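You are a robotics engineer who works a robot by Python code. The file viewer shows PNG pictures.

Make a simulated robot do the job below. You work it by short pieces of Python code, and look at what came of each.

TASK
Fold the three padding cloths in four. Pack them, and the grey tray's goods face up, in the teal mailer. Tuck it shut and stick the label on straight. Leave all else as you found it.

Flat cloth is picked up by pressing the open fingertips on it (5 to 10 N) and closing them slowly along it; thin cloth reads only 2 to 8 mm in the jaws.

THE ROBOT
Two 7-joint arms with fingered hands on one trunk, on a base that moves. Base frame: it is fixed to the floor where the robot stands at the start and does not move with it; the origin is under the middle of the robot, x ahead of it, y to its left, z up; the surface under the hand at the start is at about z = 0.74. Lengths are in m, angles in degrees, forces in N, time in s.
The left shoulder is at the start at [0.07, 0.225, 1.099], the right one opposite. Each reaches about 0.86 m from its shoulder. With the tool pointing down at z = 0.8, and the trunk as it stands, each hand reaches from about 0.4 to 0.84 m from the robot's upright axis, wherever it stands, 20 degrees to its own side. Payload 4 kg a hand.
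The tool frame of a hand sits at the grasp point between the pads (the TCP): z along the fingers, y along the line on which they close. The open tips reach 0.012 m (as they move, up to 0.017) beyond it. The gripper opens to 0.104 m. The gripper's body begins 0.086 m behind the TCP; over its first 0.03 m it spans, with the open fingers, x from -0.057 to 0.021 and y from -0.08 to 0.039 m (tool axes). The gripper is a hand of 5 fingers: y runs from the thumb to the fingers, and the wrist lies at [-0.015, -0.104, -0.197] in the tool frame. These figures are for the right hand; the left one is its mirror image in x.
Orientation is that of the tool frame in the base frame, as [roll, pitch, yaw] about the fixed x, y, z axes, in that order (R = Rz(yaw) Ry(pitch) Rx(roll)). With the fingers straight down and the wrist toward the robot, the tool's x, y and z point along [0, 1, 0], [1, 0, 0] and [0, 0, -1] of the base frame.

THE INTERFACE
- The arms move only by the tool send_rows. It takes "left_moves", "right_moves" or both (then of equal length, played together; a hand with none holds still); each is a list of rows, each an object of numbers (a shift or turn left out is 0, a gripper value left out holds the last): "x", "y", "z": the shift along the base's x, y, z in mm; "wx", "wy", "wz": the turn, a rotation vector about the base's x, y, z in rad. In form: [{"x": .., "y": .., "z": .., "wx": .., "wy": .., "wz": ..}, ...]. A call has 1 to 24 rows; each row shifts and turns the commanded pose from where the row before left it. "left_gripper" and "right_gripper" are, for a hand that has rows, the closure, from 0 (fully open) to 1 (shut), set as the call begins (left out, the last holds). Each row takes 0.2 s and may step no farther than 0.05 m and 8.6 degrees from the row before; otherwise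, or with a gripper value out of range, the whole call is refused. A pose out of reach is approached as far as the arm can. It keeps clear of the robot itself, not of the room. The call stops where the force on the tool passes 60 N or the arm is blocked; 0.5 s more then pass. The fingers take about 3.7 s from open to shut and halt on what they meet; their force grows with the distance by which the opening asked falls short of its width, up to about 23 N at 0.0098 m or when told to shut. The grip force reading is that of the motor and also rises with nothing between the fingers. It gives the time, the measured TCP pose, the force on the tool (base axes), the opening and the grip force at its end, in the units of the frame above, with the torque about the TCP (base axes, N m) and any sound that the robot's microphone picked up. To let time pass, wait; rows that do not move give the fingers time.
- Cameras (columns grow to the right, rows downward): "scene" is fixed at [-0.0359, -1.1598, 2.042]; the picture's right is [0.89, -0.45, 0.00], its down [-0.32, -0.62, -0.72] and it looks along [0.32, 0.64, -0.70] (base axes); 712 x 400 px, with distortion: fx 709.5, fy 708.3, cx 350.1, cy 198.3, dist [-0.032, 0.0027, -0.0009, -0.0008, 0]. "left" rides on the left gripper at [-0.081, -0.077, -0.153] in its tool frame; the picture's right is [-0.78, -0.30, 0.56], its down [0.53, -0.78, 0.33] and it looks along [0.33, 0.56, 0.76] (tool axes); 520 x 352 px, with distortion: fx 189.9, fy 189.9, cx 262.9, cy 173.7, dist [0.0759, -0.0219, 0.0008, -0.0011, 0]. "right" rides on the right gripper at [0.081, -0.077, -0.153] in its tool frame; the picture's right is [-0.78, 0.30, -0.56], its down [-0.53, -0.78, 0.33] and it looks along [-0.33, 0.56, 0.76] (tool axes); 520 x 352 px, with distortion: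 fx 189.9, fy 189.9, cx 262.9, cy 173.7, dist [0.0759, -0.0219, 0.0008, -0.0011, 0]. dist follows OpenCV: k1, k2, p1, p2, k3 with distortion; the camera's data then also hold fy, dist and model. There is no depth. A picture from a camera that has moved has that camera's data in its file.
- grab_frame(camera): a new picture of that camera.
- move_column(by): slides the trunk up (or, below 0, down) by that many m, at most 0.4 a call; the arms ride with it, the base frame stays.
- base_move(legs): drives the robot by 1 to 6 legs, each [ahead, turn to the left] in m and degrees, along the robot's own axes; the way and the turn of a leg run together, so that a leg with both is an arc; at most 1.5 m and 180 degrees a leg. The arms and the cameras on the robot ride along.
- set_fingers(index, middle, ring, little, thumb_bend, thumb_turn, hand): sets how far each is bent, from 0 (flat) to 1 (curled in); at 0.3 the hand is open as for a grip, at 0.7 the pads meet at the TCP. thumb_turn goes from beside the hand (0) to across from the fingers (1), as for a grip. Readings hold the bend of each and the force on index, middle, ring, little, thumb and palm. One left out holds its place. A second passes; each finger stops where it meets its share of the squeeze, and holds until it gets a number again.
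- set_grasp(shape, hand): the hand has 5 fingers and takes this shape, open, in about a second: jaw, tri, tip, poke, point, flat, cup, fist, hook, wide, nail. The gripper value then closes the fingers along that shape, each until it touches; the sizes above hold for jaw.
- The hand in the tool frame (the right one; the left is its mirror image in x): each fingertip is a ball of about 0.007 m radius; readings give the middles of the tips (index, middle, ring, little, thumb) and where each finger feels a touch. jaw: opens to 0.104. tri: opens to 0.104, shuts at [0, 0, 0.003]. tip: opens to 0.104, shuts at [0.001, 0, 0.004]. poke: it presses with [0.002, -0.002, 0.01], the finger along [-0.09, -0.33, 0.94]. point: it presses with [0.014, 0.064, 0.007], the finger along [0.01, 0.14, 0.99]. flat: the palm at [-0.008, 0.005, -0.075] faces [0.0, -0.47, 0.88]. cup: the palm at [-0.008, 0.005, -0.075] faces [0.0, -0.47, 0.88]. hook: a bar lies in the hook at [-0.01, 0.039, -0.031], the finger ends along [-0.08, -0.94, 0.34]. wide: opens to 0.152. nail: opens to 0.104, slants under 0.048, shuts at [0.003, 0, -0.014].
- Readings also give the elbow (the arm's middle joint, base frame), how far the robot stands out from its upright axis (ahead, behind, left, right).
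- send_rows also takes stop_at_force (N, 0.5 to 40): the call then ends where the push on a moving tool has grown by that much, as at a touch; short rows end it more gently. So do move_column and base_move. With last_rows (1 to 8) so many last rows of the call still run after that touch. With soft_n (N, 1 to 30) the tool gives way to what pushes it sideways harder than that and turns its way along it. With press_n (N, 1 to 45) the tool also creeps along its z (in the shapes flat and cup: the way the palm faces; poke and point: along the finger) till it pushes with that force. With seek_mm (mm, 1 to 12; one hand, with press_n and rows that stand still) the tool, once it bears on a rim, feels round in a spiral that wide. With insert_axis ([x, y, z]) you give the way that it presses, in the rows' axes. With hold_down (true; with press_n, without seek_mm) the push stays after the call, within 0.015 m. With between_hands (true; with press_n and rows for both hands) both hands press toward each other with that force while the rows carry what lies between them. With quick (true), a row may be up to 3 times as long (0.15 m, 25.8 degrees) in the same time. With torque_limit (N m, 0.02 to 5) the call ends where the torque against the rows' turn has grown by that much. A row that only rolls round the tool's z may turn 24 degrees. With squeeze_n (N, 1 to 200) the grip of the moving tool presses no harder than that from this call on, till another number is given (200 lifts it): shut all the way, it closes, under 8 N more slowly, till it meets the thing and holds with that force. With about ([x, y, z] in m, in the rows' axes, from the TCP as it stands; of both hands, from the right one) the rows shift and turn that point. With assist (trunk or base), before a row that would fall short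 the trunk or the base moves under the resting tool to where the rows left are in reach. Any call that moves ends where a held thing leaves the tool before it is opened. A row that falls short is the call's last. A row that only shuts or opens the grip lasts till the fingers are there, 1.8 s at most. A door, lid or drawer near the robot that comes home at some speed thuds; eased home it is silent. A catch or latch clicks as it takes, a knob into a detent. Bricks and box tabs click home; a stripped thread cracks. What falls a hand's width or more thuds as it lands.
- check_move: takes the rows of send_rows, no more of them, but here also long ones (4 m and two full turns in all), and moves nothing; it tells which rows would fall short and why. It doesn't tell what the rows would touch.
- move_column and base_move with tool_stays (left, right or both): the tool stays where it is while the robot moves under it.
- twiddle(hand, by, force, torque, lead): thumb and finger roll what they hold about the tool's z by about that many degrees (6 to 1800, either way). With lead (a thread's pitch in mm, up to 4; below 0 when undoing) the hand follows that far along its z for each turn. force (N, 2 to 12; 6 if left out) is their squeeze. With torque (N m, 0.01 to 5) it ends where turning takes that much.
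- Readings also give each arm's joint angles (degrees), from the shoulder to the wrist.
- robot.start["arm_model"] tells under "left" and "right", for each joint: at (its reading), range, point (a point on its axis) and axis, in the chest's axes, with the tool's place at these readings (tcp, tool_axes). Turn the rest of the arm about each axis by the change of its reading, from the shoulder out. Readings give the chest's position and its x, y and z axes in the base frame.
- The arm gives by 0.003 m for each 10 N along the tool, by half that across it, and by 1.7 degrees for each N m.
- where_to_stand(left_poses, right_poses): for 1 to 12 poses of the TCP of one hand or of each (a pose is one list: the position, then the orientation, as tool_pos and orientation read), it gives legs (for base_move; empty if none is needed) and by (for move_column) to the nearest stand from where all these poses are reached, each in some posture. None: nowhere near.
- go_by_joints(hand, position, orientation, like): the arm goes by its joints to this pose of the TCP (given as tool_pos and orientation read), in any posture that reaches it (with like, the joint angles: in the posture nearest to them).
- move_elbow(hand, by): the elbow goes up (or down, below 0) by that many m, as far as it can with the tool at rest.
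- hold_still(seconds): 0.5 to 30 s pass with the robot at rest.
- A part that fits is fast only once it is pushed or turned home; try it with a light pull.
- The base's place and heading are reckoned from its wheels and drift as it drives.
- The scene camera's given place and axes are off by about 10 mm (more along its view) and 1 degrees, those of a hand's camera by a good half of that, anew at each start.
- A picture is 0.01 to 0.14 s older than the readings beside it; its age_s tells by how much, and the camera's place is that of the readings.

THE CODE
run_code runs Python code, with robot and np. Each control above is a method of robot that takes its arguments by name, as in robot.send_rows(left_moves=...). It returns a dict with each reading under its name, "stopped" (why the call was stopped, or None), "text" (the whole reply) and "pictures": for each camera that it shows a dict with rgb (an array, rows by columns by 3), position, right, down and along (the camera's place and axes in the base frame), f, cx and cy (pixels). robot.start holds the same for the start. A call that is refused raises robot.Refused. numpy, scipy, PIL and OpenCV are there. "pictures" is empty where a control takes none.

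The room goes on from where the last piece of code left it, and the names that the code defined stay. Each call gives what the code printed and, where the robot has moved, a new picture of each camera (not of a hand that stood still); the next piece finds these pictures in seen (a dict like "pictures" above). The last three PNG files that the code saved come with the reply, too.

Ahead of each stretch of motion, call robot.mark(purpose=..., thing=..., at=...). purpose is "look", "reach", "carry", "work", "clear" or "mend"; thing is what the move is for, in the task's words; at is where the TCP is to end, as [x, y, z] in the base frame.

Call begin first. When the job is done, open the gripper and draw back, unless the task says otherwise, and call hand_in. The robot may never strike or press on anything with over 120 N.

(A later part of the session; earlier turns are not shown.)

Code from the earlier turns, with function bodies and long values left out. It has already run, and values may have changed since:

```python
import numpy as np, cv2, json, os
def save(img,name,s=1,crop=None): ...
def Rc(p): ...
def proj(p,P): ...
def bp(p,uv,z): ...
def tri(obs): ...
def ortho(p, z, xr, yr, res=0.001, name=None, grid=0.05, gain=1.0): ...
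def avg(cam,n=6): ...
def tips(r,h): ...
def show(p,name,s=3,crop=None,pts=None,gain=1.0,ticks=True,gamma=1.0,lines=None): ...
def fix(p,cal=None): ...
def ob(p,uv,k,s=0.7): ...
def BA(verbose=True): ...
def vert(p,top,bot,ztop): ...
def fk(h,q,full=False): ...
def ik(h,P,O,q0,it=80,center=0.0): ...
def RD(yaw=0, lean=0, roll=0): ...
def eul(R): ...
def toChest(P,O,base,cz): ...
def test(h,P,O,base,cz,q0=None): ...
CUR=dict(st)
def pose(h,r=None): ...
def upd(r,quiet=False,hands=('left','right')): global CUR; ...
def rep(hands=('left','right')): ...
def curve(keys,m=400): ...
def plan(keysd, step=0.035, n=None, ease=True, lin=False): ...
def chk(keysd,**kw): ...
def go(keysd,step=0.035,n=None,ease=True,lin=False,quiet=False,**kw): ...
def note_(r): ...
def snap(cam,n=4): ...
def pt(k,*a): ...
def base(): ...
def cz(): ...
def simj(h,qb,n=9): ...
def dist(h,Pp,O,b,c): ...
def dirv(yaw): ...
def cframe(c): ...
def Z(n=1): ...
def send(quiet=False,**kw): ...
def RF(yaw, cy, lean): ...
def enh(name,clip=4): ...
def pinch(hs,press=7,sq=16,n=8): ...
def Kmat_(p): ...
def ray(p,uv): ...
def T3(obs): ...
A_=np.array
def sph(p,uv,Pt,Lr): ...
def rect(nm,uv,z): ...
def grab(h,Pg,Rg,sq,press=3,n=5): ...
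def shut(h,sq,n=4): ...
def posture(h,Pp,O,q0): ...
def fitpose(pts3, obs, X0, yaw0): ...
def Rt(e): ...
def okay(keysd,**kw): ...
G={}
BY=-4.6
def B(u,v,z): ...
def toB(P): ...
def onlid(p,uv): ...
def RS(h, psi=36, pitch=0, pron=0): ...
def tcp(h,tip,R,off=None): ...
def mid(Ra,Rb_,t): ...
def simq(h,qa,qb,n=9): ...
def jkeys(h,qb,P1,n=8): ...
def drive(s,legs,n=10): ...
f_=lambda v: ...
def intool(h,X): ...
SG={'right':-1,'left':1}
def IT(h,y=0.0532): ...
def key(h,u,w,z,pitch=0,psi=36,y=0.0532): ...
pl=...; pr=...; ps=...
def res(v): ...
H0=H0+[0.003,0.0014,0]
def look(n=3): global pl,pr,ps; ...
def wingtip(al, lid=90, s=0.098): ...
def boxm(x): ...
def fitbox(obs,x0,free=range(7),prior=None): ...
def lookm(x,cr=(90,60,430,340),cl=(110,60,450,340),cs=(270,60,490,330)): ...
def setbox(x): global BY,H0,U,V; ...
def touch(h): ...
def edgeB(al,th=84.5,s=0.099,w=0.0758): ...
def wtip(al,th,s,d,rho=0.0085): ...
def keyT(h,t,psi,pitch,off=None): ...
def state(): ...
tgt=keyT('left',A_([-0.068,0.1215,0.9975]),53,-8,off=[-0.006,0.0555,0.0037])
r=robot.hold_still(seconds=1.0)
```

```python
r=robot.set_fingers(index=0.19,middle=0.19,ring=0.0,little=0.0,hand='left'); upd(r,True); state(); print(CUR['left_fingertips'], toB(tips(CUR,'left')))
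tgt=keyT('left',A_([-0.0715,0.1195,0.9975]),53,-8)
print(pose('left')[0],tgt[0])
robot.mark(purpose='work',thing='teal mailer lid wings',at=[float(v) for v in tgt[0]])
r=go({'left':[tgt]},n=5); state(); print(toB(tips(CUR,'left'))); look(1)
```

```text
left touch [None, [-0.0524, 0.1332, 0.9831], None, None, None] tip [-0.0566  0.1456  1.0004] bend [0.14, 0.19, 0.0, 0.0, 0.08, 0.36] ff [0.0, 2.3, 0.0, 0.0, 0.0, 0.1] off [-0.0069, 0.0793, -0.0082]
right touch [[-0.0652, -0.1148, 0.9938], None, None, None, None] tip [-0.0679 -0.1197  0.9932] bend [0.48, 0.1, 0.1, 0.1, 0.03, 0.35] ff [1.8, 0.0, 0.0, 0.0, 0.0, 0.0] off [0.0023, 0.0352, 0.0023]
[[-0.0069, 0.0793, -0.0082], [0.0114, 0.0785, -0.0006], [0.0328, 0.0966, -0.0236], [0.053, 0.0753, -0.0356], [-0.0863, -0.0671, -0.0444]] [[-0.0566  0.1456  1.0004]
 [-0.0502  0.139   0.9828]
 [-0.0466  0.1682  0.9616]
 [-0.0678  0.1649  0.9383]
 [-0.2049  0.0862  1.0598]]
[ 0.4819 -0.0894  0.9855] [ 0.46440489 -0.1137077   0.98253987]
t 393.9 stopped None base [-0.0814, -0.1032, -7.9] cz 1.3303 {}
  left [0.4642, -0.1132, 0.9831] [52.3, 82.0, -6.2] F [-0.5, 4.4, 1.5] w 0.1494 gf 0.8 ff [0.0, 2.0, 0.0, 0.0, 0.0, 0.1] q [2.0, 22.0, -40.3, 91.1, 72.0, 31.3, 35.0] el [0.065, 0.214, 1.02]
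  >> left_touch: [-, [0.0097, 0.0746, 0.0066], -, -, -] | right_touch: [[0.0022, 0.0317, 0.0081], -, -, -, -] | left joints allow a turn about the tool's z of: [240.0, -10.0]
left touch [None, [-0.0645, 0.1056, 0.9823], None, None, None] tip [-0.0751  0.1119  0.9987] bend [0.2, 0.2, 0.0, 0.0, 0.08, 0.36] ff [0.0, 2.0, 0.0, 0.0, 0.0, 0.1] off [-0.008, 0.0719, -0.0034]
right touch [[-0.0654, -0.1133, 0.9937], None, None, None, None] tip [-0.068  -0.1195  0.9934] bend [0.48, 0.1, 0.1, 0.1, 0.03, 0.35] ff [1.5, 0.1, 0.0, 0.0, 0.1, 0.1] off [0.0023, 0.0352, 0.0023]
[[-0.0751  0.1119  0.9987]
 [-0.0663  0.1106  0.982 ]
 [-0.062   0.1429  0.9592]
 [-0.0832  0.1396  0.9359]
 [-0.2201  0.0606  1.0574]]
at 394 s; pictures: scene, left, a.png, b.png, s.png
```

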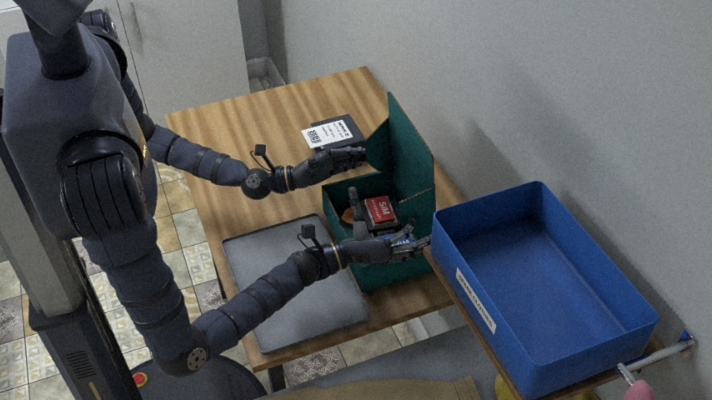

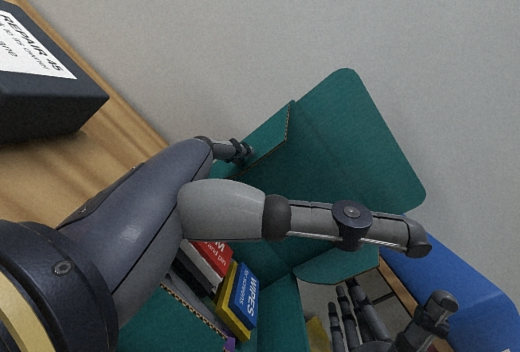

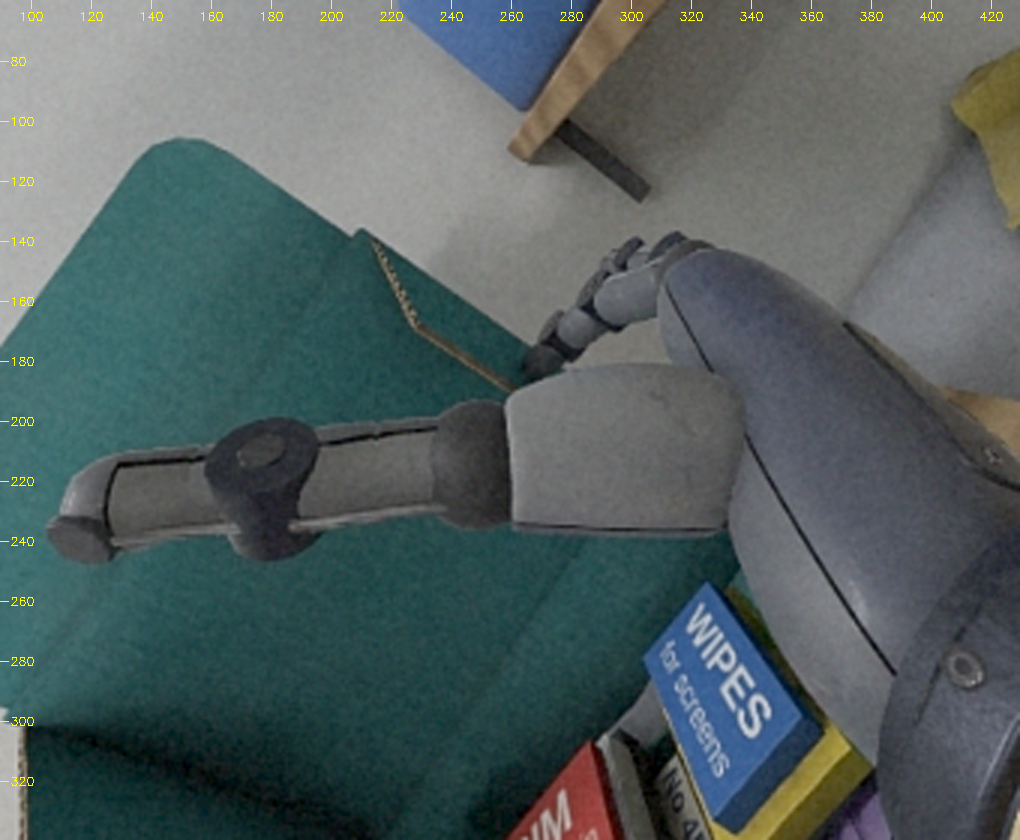

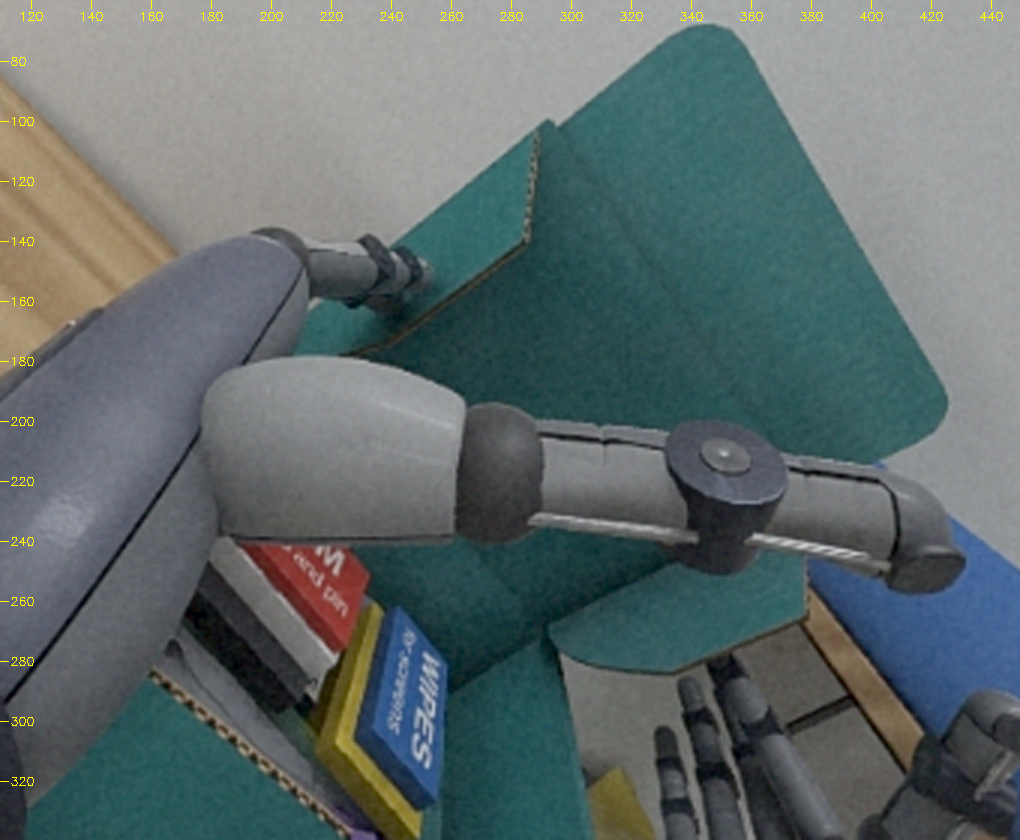

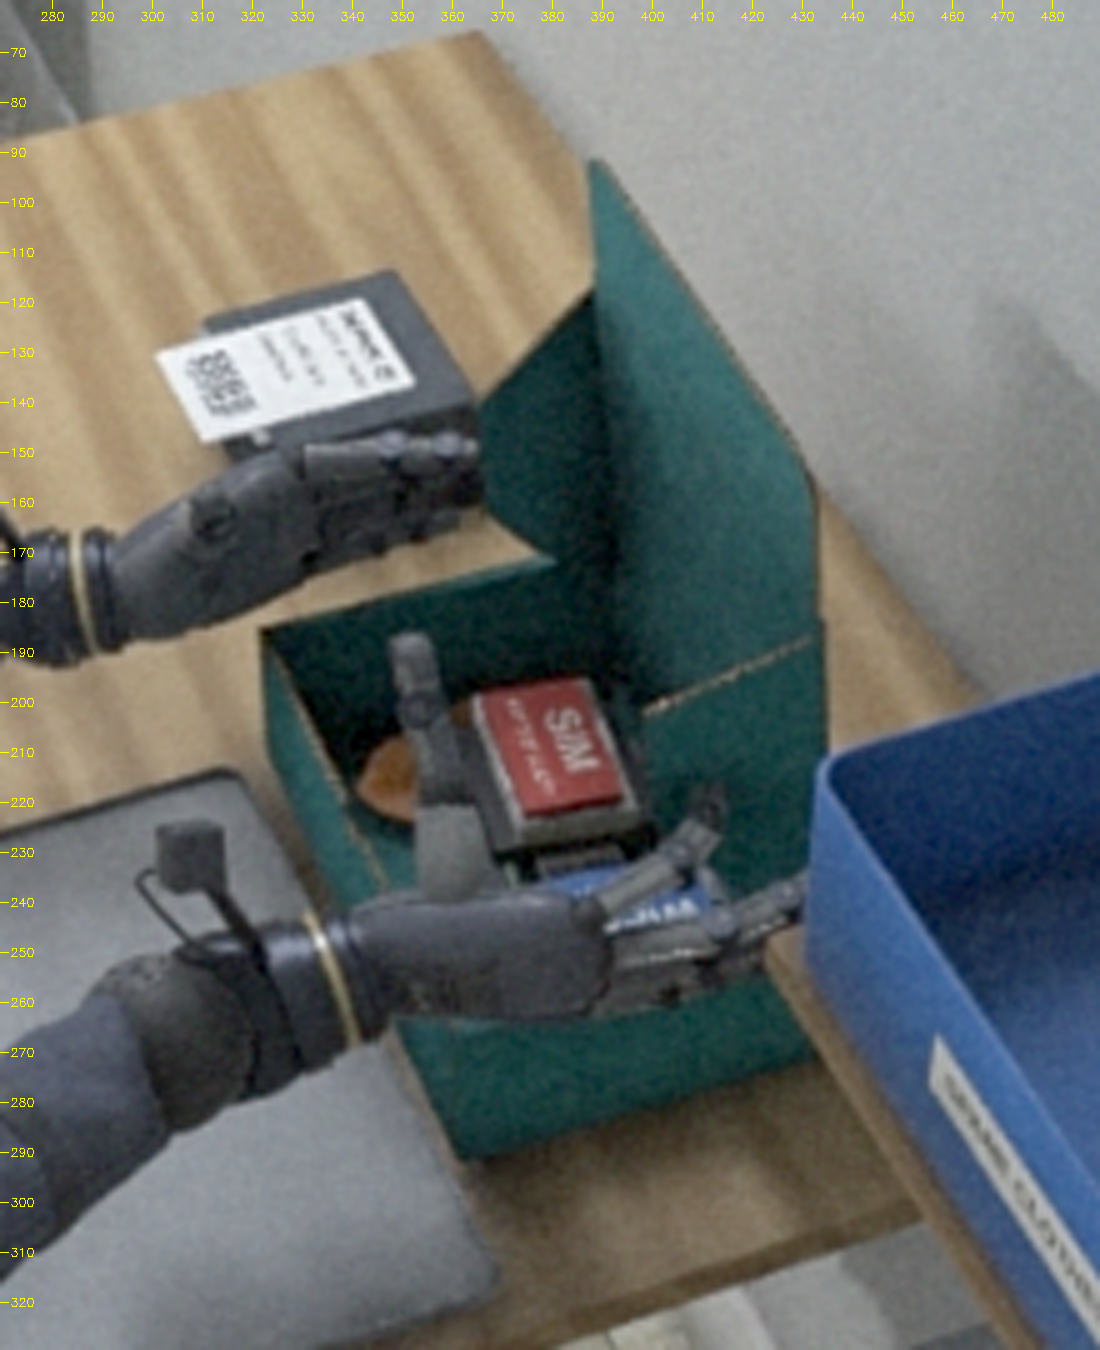

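```python
obs=[(pr,'Rt',(228.5,167.5)),(pr,'Rc',(210,135.5)),(pl,'Lt',(285,141)),(pl,'Lc',(292.5,99)),(pl,'Rh',(292,268)),(pl,'Rt',(379,265)),(ps,'Lt',(365.5,139.5)),(ps,'Lr',(387.5,117.5)),(ps,'FL',(321.5,185)),(ps,'Rt',(398,203)),(ps,'Rc',(434.5,183.5)),(ps,'FRb',(364,291.5))]
XB=fitbox(obs,[H0[0],H0[1],BY,83,108,100,0],free=range(6)); setbox(XB); state()
def lidc(t,th):
    a=np.radians(th); u,z=t[0],t[2]-0.905
    return -u*np.cos(a)+z*np.sin(a), -u*np.sin(a)-z*np.cos(a)
def onl(s,n,w,th):
    a=np.radians(th); return A_([-s*np.cos(a)-n*np.sin(a),w,0.905+s*np.sin(a)-n*np.cos(a)])
def keyF(h,t,psi,pitch,pron,off):
    R=RS(h,psi,pitch,pron); return (B(t[0],SG[h]*t[1],t[2])-R@A_(off),R)
tl=toB(tips(CUR,'left'))[1]; tr=toB(tips(CUR,'right'))[0]
sL,nL=lidc(tl,XB[3]); sR,nR=lidc(tr,XB[3]); print(sL,nL,tl[1],sR,nR,tr[1])
oL=A_(CUR['left_fingertips'][1]); oR=A_(CUR['right_fingertips'][0])
def drag(th):
    f_=(XB[3]-th)/(XB[3]-43)
    return (keyF('left',onl(sL-0.003*f_,nL-0.002*f_,tl[1]+0.001*f_,th),53,-8+16*f_,10*f_,oL),
            keyF('right',onl(sR-0.003*f_,nR-0.002*f_,-tr[1]-0.004*min(1,3*f_),th),36,-8+16*f_,8*f_,oR))
for th in(68,43):
    kl,kr=drag(th)
    for h,k in(('left',kl),('right',kr)):
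        print(th,h,k[0].round(4),toB(k[0]+A_(CUR[h+'_fingertips'])@k[1].T).tolist(), 'palm',toB(k[0]+k[1]@A_([-0.008*-SG[h],0.005,-0.075])))
ths=np.linspace(XB[3],43,7)[1:]
okay({'left':[drag(t)[0] for t in ths],'right':[drag(t)[1] for t in ths]},step=0.008)
```

```text
fit [ 0.5815 -0.1923] [ -6.2  85.4 108.4 100.8   0. ] res [ 1.7  1.7  0.2  1.3 -0.2  0.2  0.9 -0.  -0.4  0.1 -0.1  0.8 -1.2  1.4
  2.1 -1.8 -0.7  0.7  1.7 -0.8  1.9 -0.2 -2.5  0.9]
left touch [None, [-0.0613, 0.1063, 0.9823], None, None, None] tip [-0.072   0.1126  0.9987] bend [0.2, 0.2, 0.0, 0.0, 0.08, 0.36] ff [0.0, 2.0, 0.0, 0.0, 0.0, 0.1] off [-0.008, 0.0719, -0.0034]
right touch [[-0.0604, -0.1125, 0.9937], None, None, None, None] tip [-0.063  -0.1188  0.9934] bend [0.48, 0.1, 0.1, 0.1, 0.03, 0.35] ff [1.5, 0.1, 0.0, 0.0, 0.1, 0.1] off [0.0023, 0.0352, 0.0023]
0.08183110018167127 0.0568059067620373 0.1114 0.09317813253211552 0.055690175236099794 -0.1188
68 left [ 0.4455 -0.1106  0.9637] [[-0.0889, 0.1119, 0.9763], [-0.0821, 0.1118, 0.9588], [-0.0804, 0.1457, 0.9381], [-0.1041, 0.1439, 0.9171], [-0.2264, 0.0555, 1.0474]] palm [[-0.185   0.1299  0.9592]]
68 right [ 0.4649 -0.268   0.9653] [[-0.0853, -0.1148, 0.9697], [-0.0592, -0.1674, 0.9601], [-0.0661, -0.1672, 0.9395], [-0.0891, -0.1656, 0.9203], [-0.1847, -0.0565, 1.0487]] palm [[-0.1654 -0.1364  0.9586]]
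43 left [ 0.4337 -0.1091  0.9291] [[-0.0989, 0.1106, 0.9371], [-0.095, 0.1124, 0.9187], [-0.0962, 0.1482, 0.9015], [-0.1231, 0.1486, 0.8847], [-0.2238, 0.0469, 1.0235]] palm [[-0.1963  0.1301  0.9378]]
43 right [ 0.447  -0.2664  0.9244] [[-0.1026, -0.1148, 0.9272], [-0.0778, -0.1681, 0.9178], [-0.0879, -0.1696, 0.8987], [-0.1138, -0.1695, 0.8834], [-0.1883, -0.05, 1.0165]] palm [[-0.1831 -0.137   0.9312]]
14 rows: every row is in reach
at 394 s; pictures: scene
```

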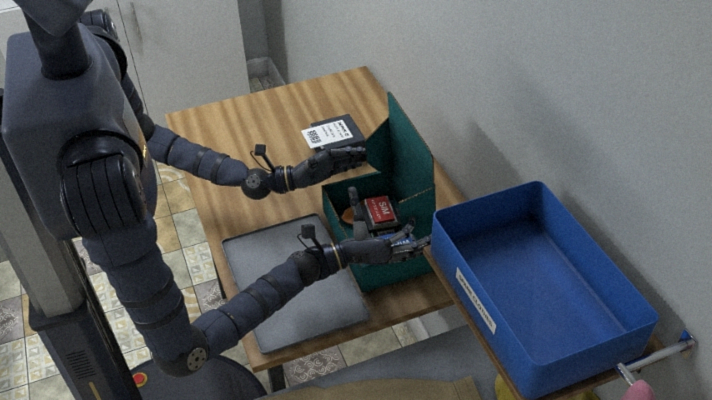

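```python
ths=[79,73,67]
keys={'left':[drag(t)[0] for t in ths],'right':[drag(t)[1] for t in ths]}
robot.mark(purpose='work',thing='teal mailer lid',at=[float(v) for v in keys['right'][-1][0]])
r=go(keys,step=0.007); state(); look(1)
x=XB.copy(); x[3]=67; lookm(x)
```

```text
t 396.0 stopped None base [-0.0814, -0.1032, -7.9] cz 1.33 {}
  left [0.445, -0.1115, 0.9622] [130.4, 85.5, 71.0] F [-0.4, 0.3, 1.2] w 0.1507 gf 0.0 ff [0.0, 0.0, 0.0, 0.1, 0.1, 0.0] q [-4.2, 20.5, -34.8, 96.7, 84.0, 22.8, 17.5] el [0.032, 0.212, 1.017]
  right [0.4642, -0.2668, 0.9634] [109.4, -86.4, 100.6] F [0.4, -0.4, -1.2] w 0.1222 gf 0.1 ff [0.0, 0.0, 0.0, 0.0, 0.0, 0.0] q [-1.1, 11.7, -32.4, 90.1, 85.4, 31.5, 12.1] el [-0.04, -0.395, 1.004]
  >> left joints allow a turn about the tool's z of: [240.0, 0.0] | right joints allow a turn about the tool's z of: [50.0, -230.0]
left touch [None, [-0.0806, 0.1055, 0.9567], None, None, None] tip [-0.0889  0.1129  0.9747] bend [0.18, 0.19, 0.0, 0.0, 0.08, 0.36] ff [0.0, 0.0, 0.0, 0.1, 0.1, 0.0] off [-0.0079, 0.0734, -0.0052]
right touch [[-0.0834, -0.1074, 0.9673], None, None, None, None] tip [-0.0889 -0.1097  0.966 ] bend [0.52, 0.1, 0.1, 0.1, 0.02, 0.35] ff [0.0, 0.0, 0.0, 0.0, 0.0, 0.0] off [0.0009, 0.0302, 0.0023]
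at 396 s; pictures: scene, right, left, a.png, b.png, s.png
```

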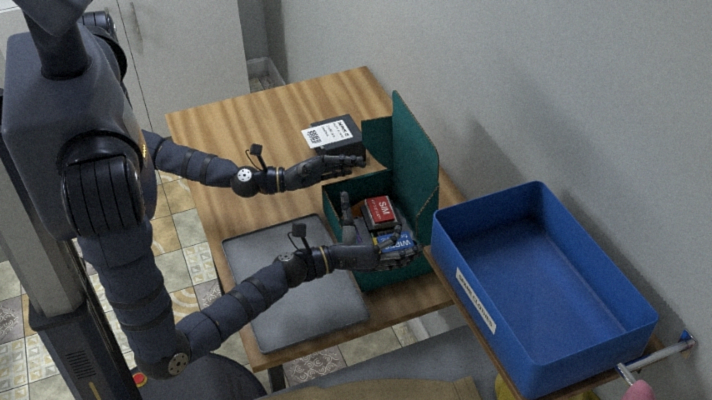

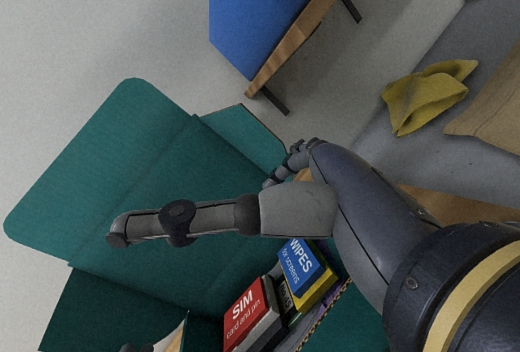

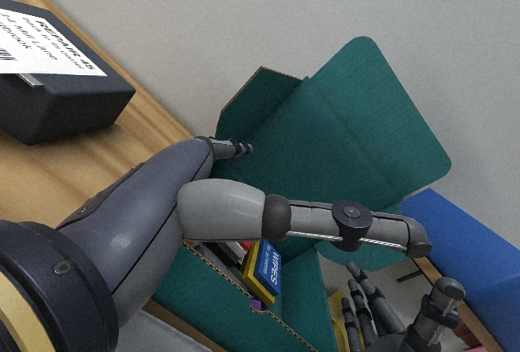

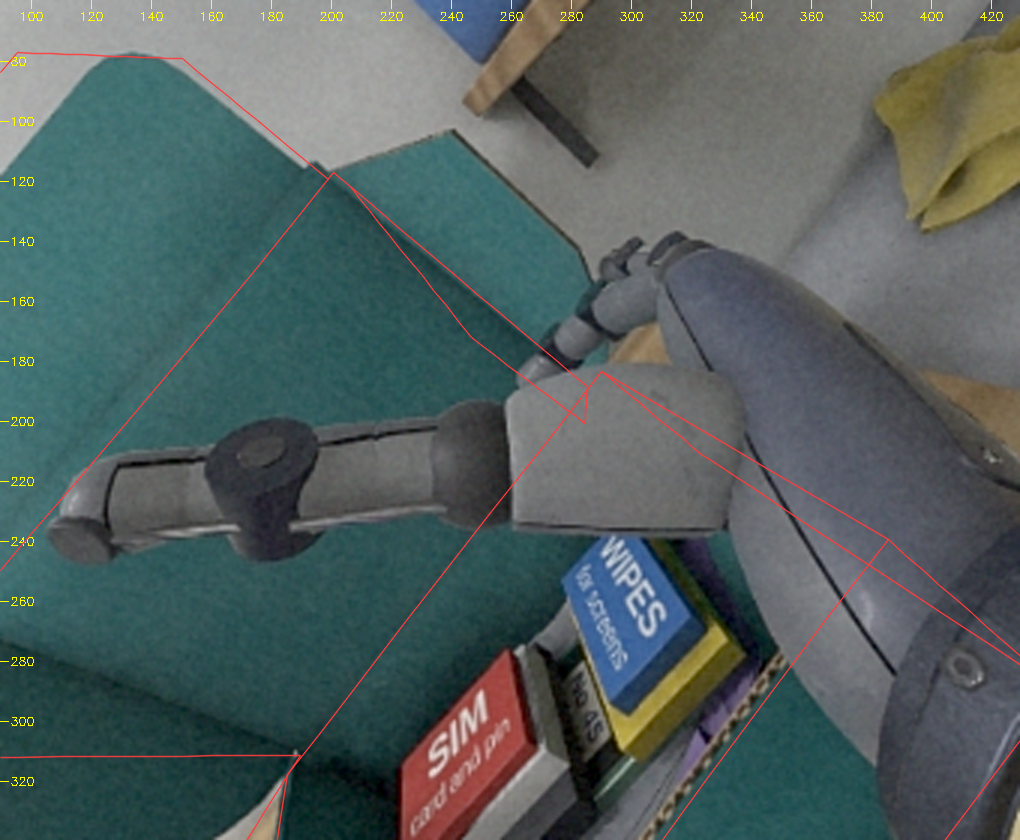

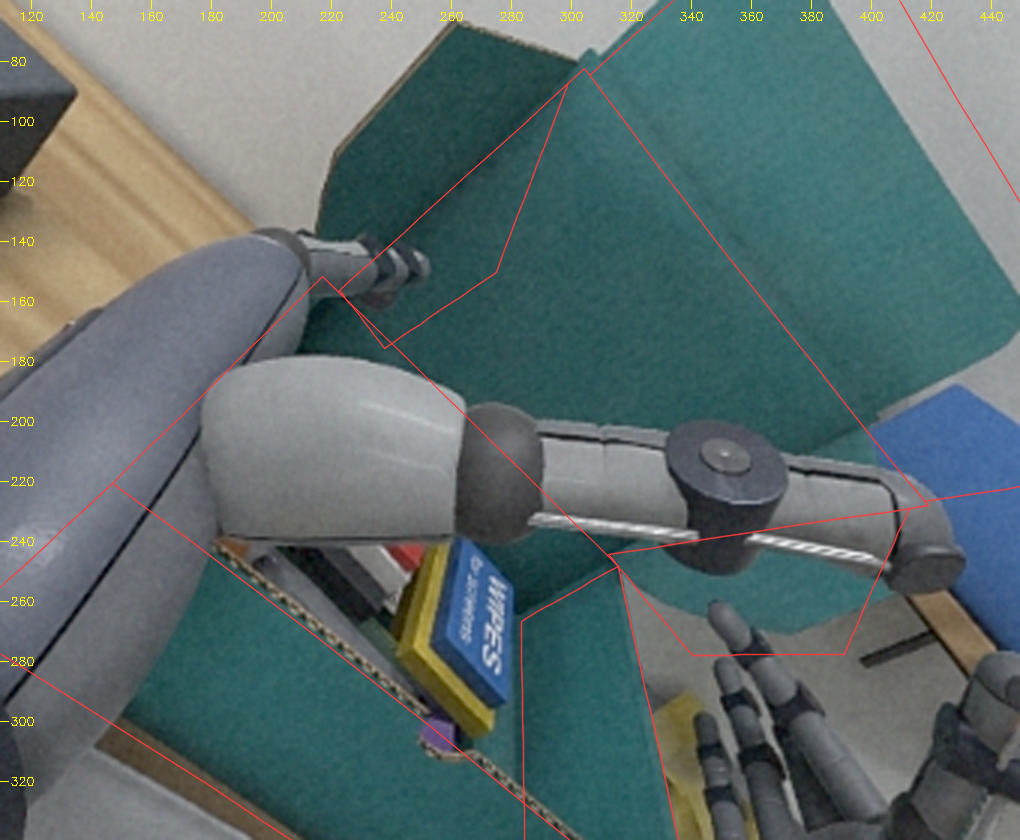

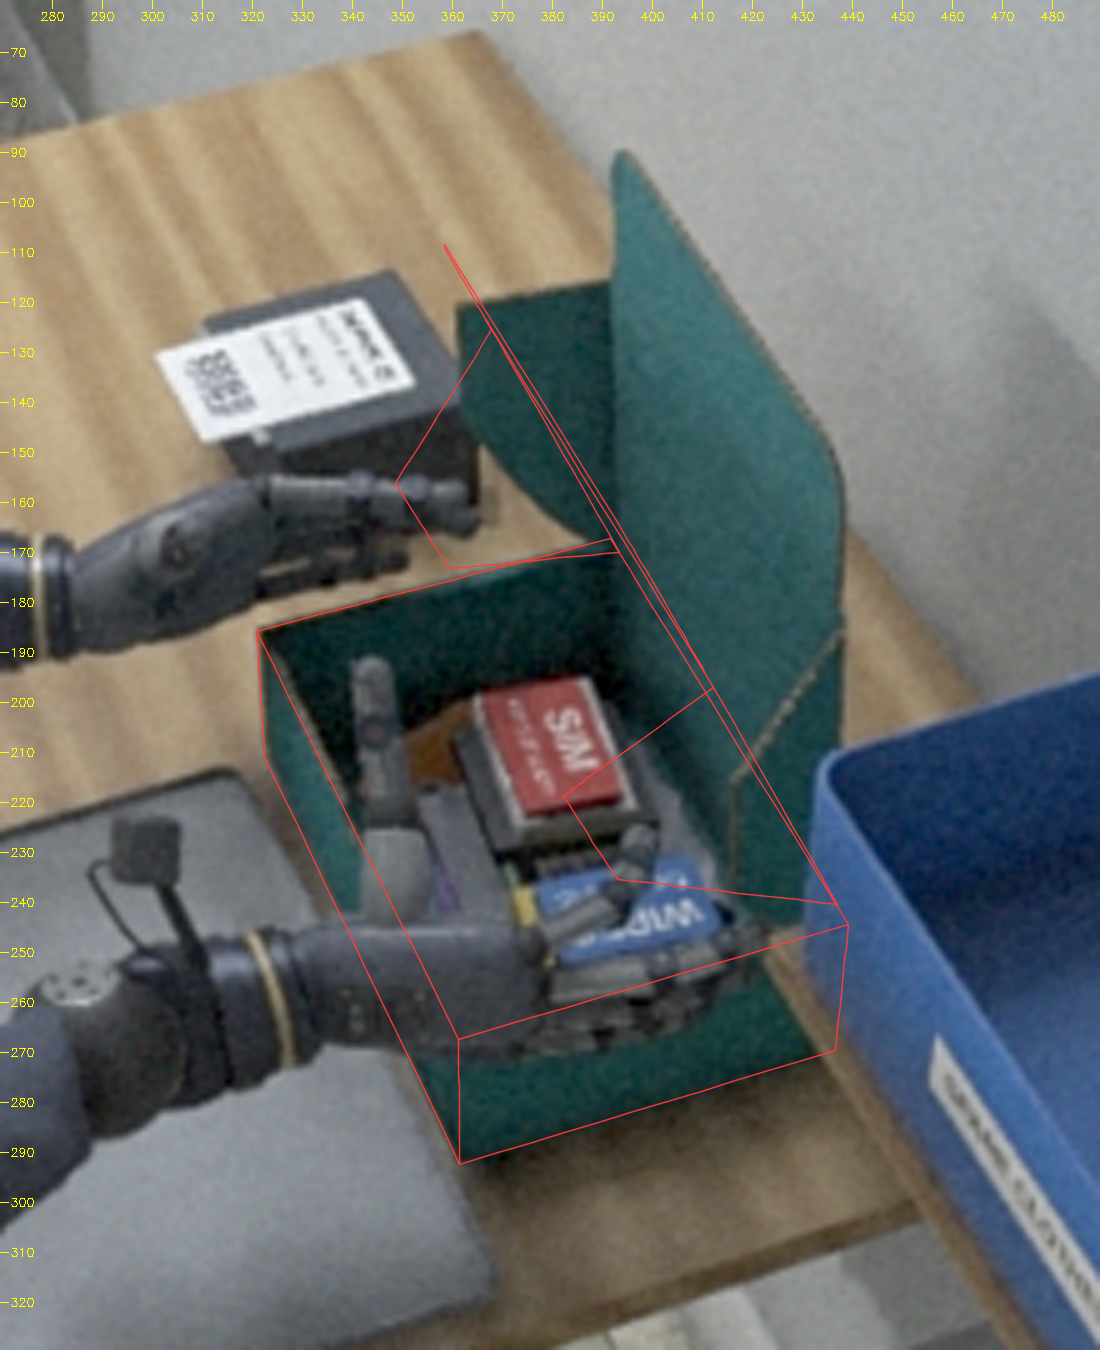

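```python
look(3)
show(fix(pl),'b.png',s=3,crop=(150,20,490,300),gamma=0.7); show(fix(pr),'a.png',s=3,crop=(0,60,340,352),gamma=0.7)
```

```text
at 396 s; pictures: s.png, b.png, a.png
```

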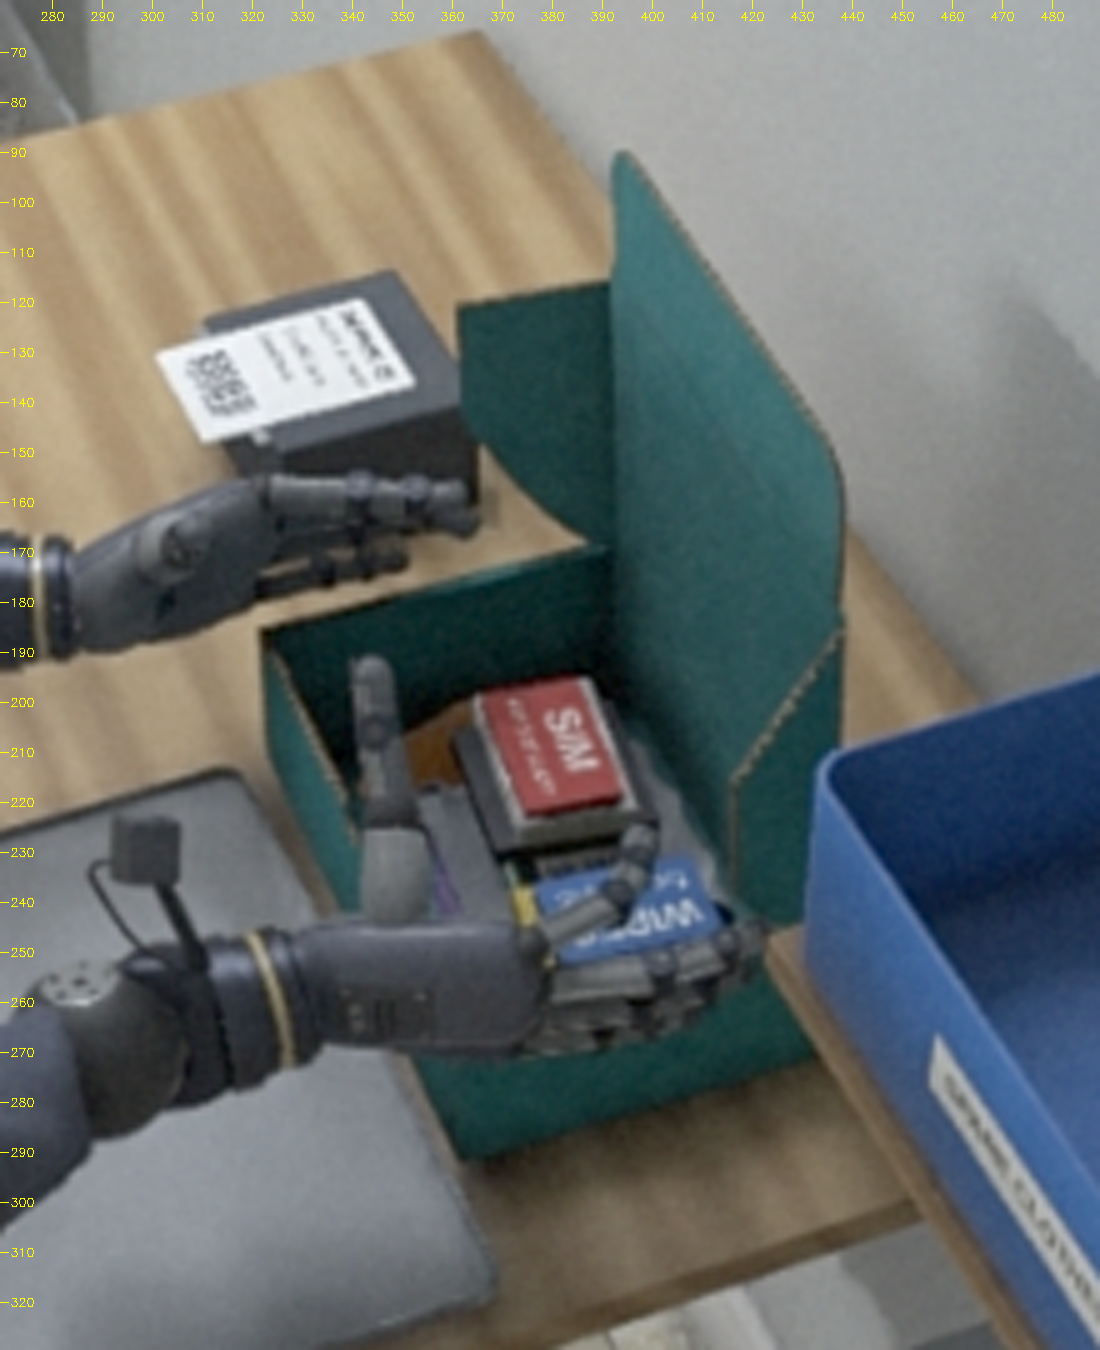

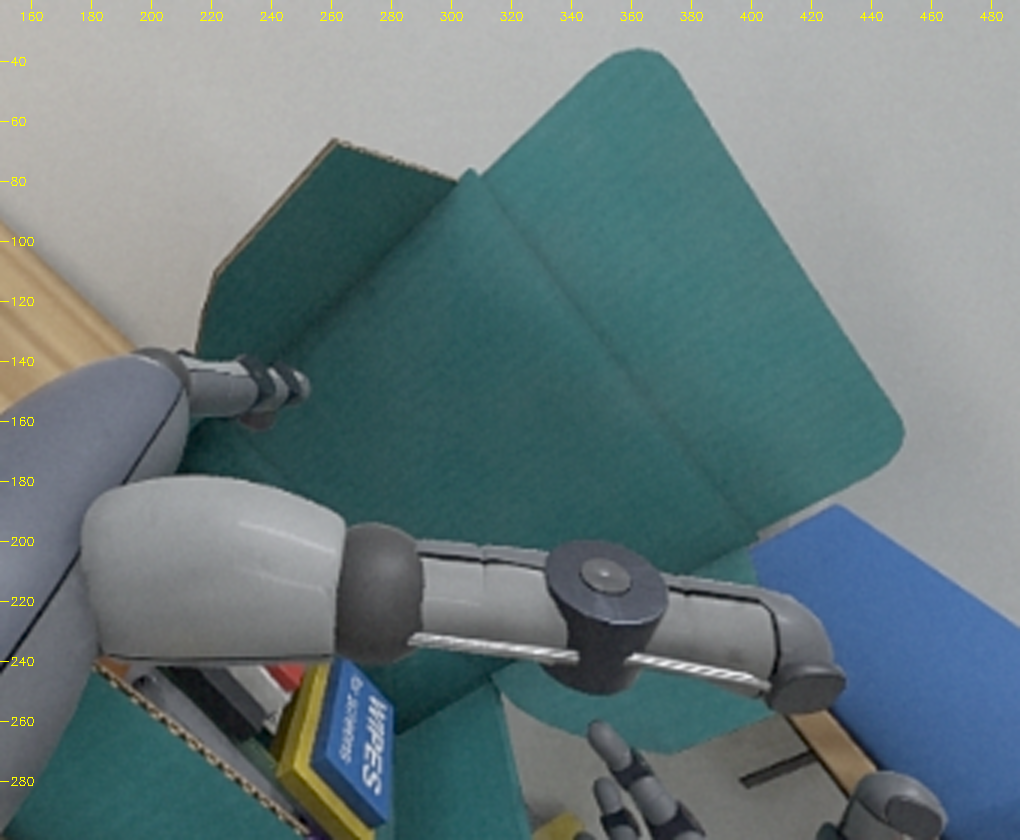

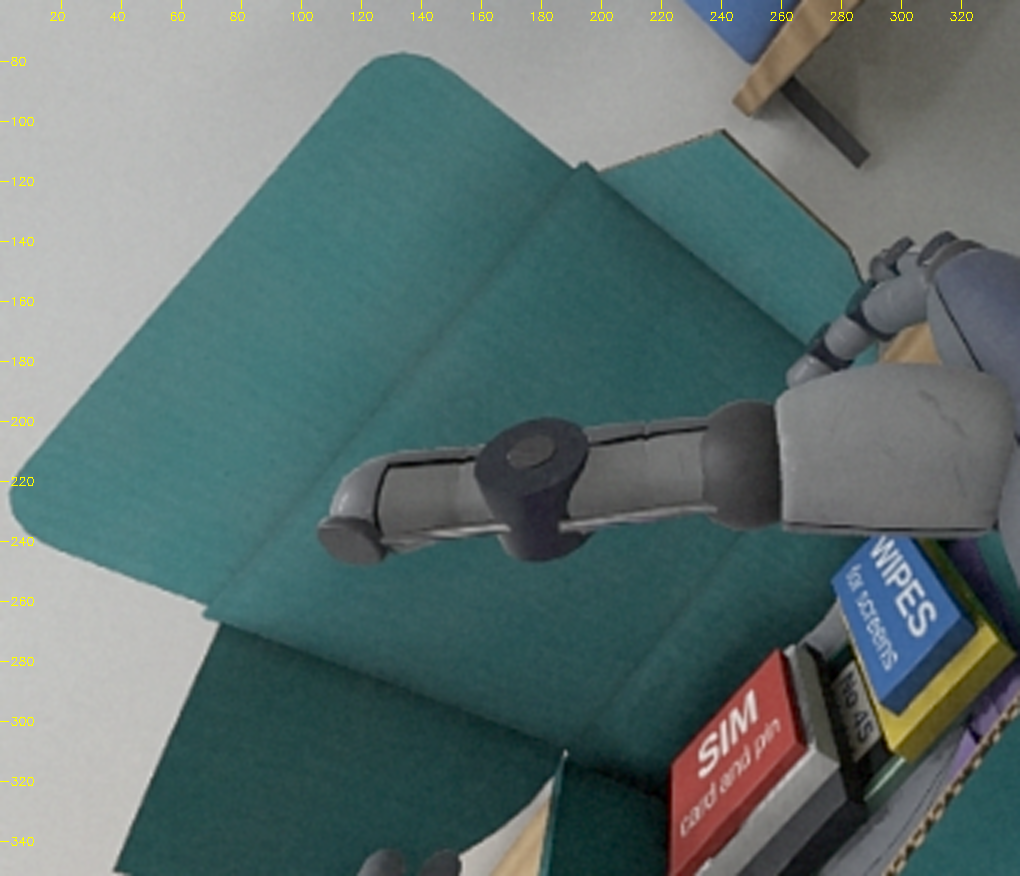

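```python
obs=[(pr,'Rt',(240.5,103)),(pr,'Rk',(283,142)),(pr,'Rc',(195,113)),(pr,'Lc',(67,264.5)),(pr,'Lt',(37.5,350)),(pr,'Lh',(188,310)),
     (pl,'Lt',(261,66.5)),(pl,'Lk',(221,111)),(pl,'Lc',(306.5,76)),(pl,'Rc',(402.5,200)),(pl,'Rh',(314.5,246)),
     (ps,'Lt',(361,120.5)),(ps,'Lr',(391.5,116)),(ps,'FL',(321.5,185.5)),(ps,'Rt',(416.5,215)),(ps,'Rc',(438.5,181.5)),(ps,'FRb',(363.5,292))]
XB=fitbox(obs,[H0[0],H0[1],BY,89,55,60,0],free=range(6)); setbox(XB); lookm(XB,cr=(0,60,340,352),cl=(150,20,490,300))
print(toB(A_([G['shelf_bot']])), toB(bp(fix(ps),[(318,214),(368,315)],0.835)))
for h in('left','right'): print(h,toB(tips(CUR,h)).tolist())
```

```text
fit [ 0.5816 -0.1934] [-6.6 88.  56.  60.2  0. ] res [ 1.3  0.9  0.7  1.1 -0.2  0.8  1.7 -0.5  0.   2.3  2.2  0.2  0.6 -0.1
  1.  -0.8  1.5 -0.2 -0.  -1.3 -1.8 -1.  -0.3  0.2  1.8 -1.1 -0.3  0.1
  0.3  1.5  1.4  1.1 -2.3  0.4]
[[-0.0949 -0.2422  1.0322]] [[-0.1972  0.113   0.835 ]
 [-0.1904 -0.2054  0.835 ]]
left [[-0.0898, 0.1134, 0.9747], [-0.0834, 0.1143, 0.9552], [-0.0818, 0.1451, 0.9365], [-0.1057, 0.1434, 0.9157], [-0.2268, 0.0541, 1.0465]]
right [[-0.0884, -0.1091, 0.966], [-0.0589, -0.1654, 0.9581], [-0.0659, -0.1654, 0.9376], [-0.0891, -0.164, 0.9185], [-0.1849, -0.0556, 1.0473]]
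at 396 s; pictures: a.png, b.png, s.png
```

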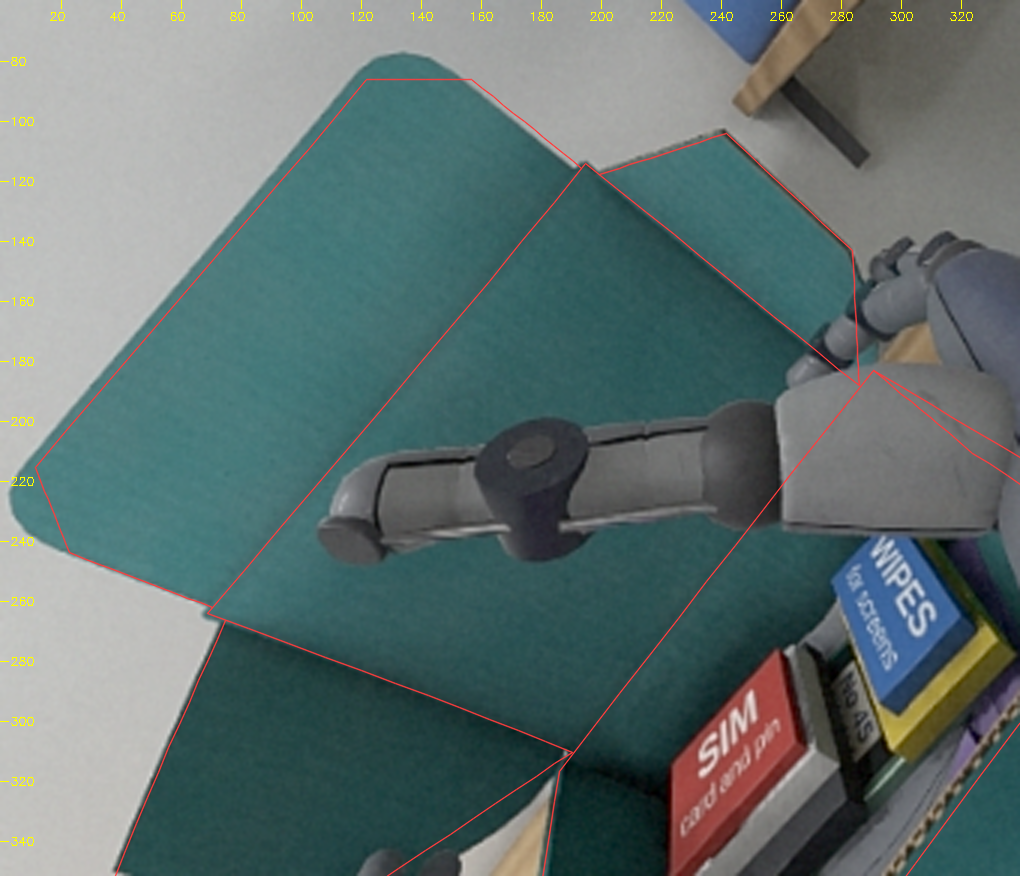

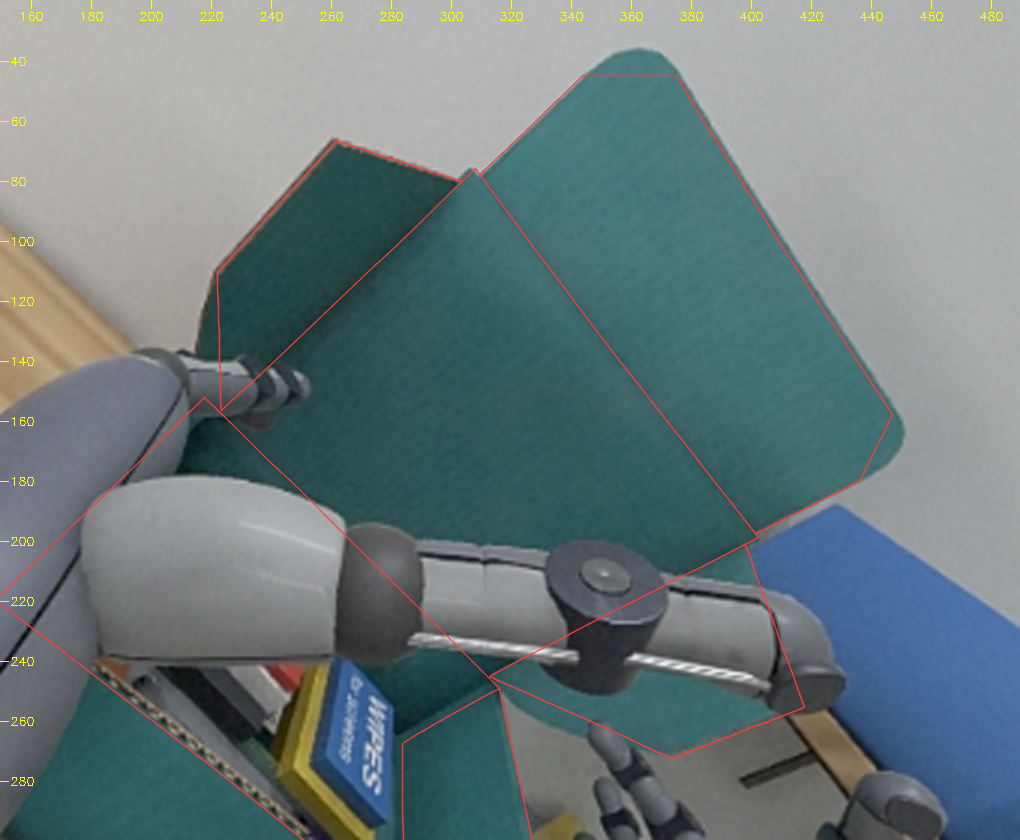

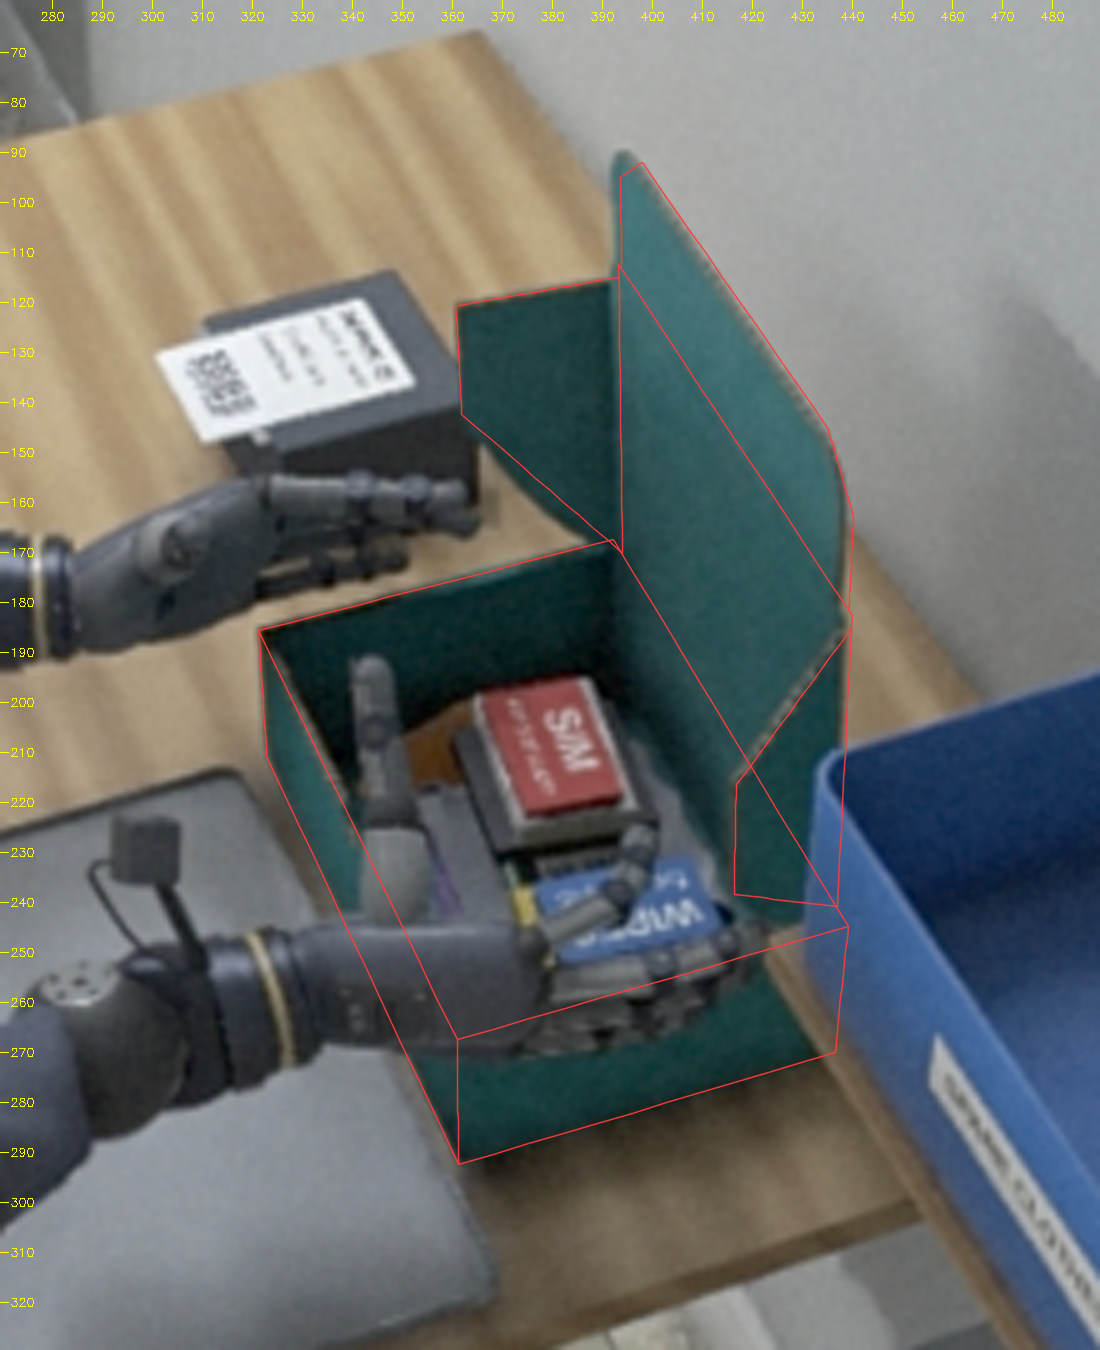

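```python
oL=A_(CUR['left_fingertips'][1]); oR=A_([0.003,0.034,0.003])
def kL(t,psi=53,pitch=-6,pron=3): return keyF('left',t,psi,pitch,pron,oL)
def kR(t,psi=36,pitch=-6,pron=0): return keyF('right',t,psi,pitch,pron,oR)
als=(70,88,106,124,140,154)
keys={'left':[kL((-0.089,0.160,0.972),pitch=-3),kL((-0.076,0.186,0.990)),kL((-0.053,0.175,0.995))]+[kL(wtip(a,88.5,0.091,0.058)) for a in als],
      'right':[kR((-0.091,0.160,0.983),pitch=-3),kR((-0.073,0.186,0.999)),kR((-0.047,0.169,1.002))]+[kR(wtip(a,88.5,0.098,0.058),psi=np.interp(a,[88,154],[36,30])) for a in als]}
okay(keys,step=0.014)
for i in (1,2,5,8):
    for h in keys:
        k=keys[h][i]; print(i,h,toB(k[0]+A_(CUR[h+'_fingertips'])@k[1].T).round(3).tolist())
```

```text
18 rows: every row is in reach

1 left [[-0.084, 0.186, 1.009], [-0.076, 0.186, 0.99], [-0.073, 0.216, 0.971], [-0.095, 0.214, 0.948], [-0.227, 0.128, 1.07]]
1 right [[-0.076, -0.183, 0.997], [-0.046, -0.239, 0.988], [-0.051, -0.238, 0.967], [-0.072, -0.235, 0.946], [-0.178, -0.134, 1.072]]
2 left [[-0.061, 0.175, 1.014], [-0.053, 0.175, 0.995], [-0.05, 0.205, 0.976], [-0.072, 0.203, 0.953], [-0.204, 0.117, 1.075]]
2 right [[-0.05, -0.166, 1.0], [-0.02, -0.222, 0.991], [-0.025, -0.221, 0.97], [-0.046, -0.218, 0.949], [-0.152, -0.117, 1.075]]
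5 left [[-0.069, 0.114, 1.013], [-0.06, 0.114, 0.994], [-0.057, 0.145, 0.975], [-0.079, 0.142, 0.952], [-0.212, 0.056, 1.074]]
5 right [[-0.063, -0.111, 0.999], [-0.035, -0.168, 0.99], [-0.04, -0.167, 0.969], [-0.061, -0.163, 0.948], [-0.165, -0.059, 1.075]]
8 left [[-0.044, 0.073, 1.014], [-0.035, 0.074, 0.995], [-0.032, 0.104, 0.976], [-0.054, 0.102, 0.953], [-0.186, 0.016, 1.075]]
8 right [[-0.038, -0.071, 1.0], [-0.014, -0.129, 0.99], [-0.019, -0.127, 0.969], [-0.04, -0.122, 0.948], [-0.135, -0.012, 1.076]]
at 396 s; pictures: scene
```

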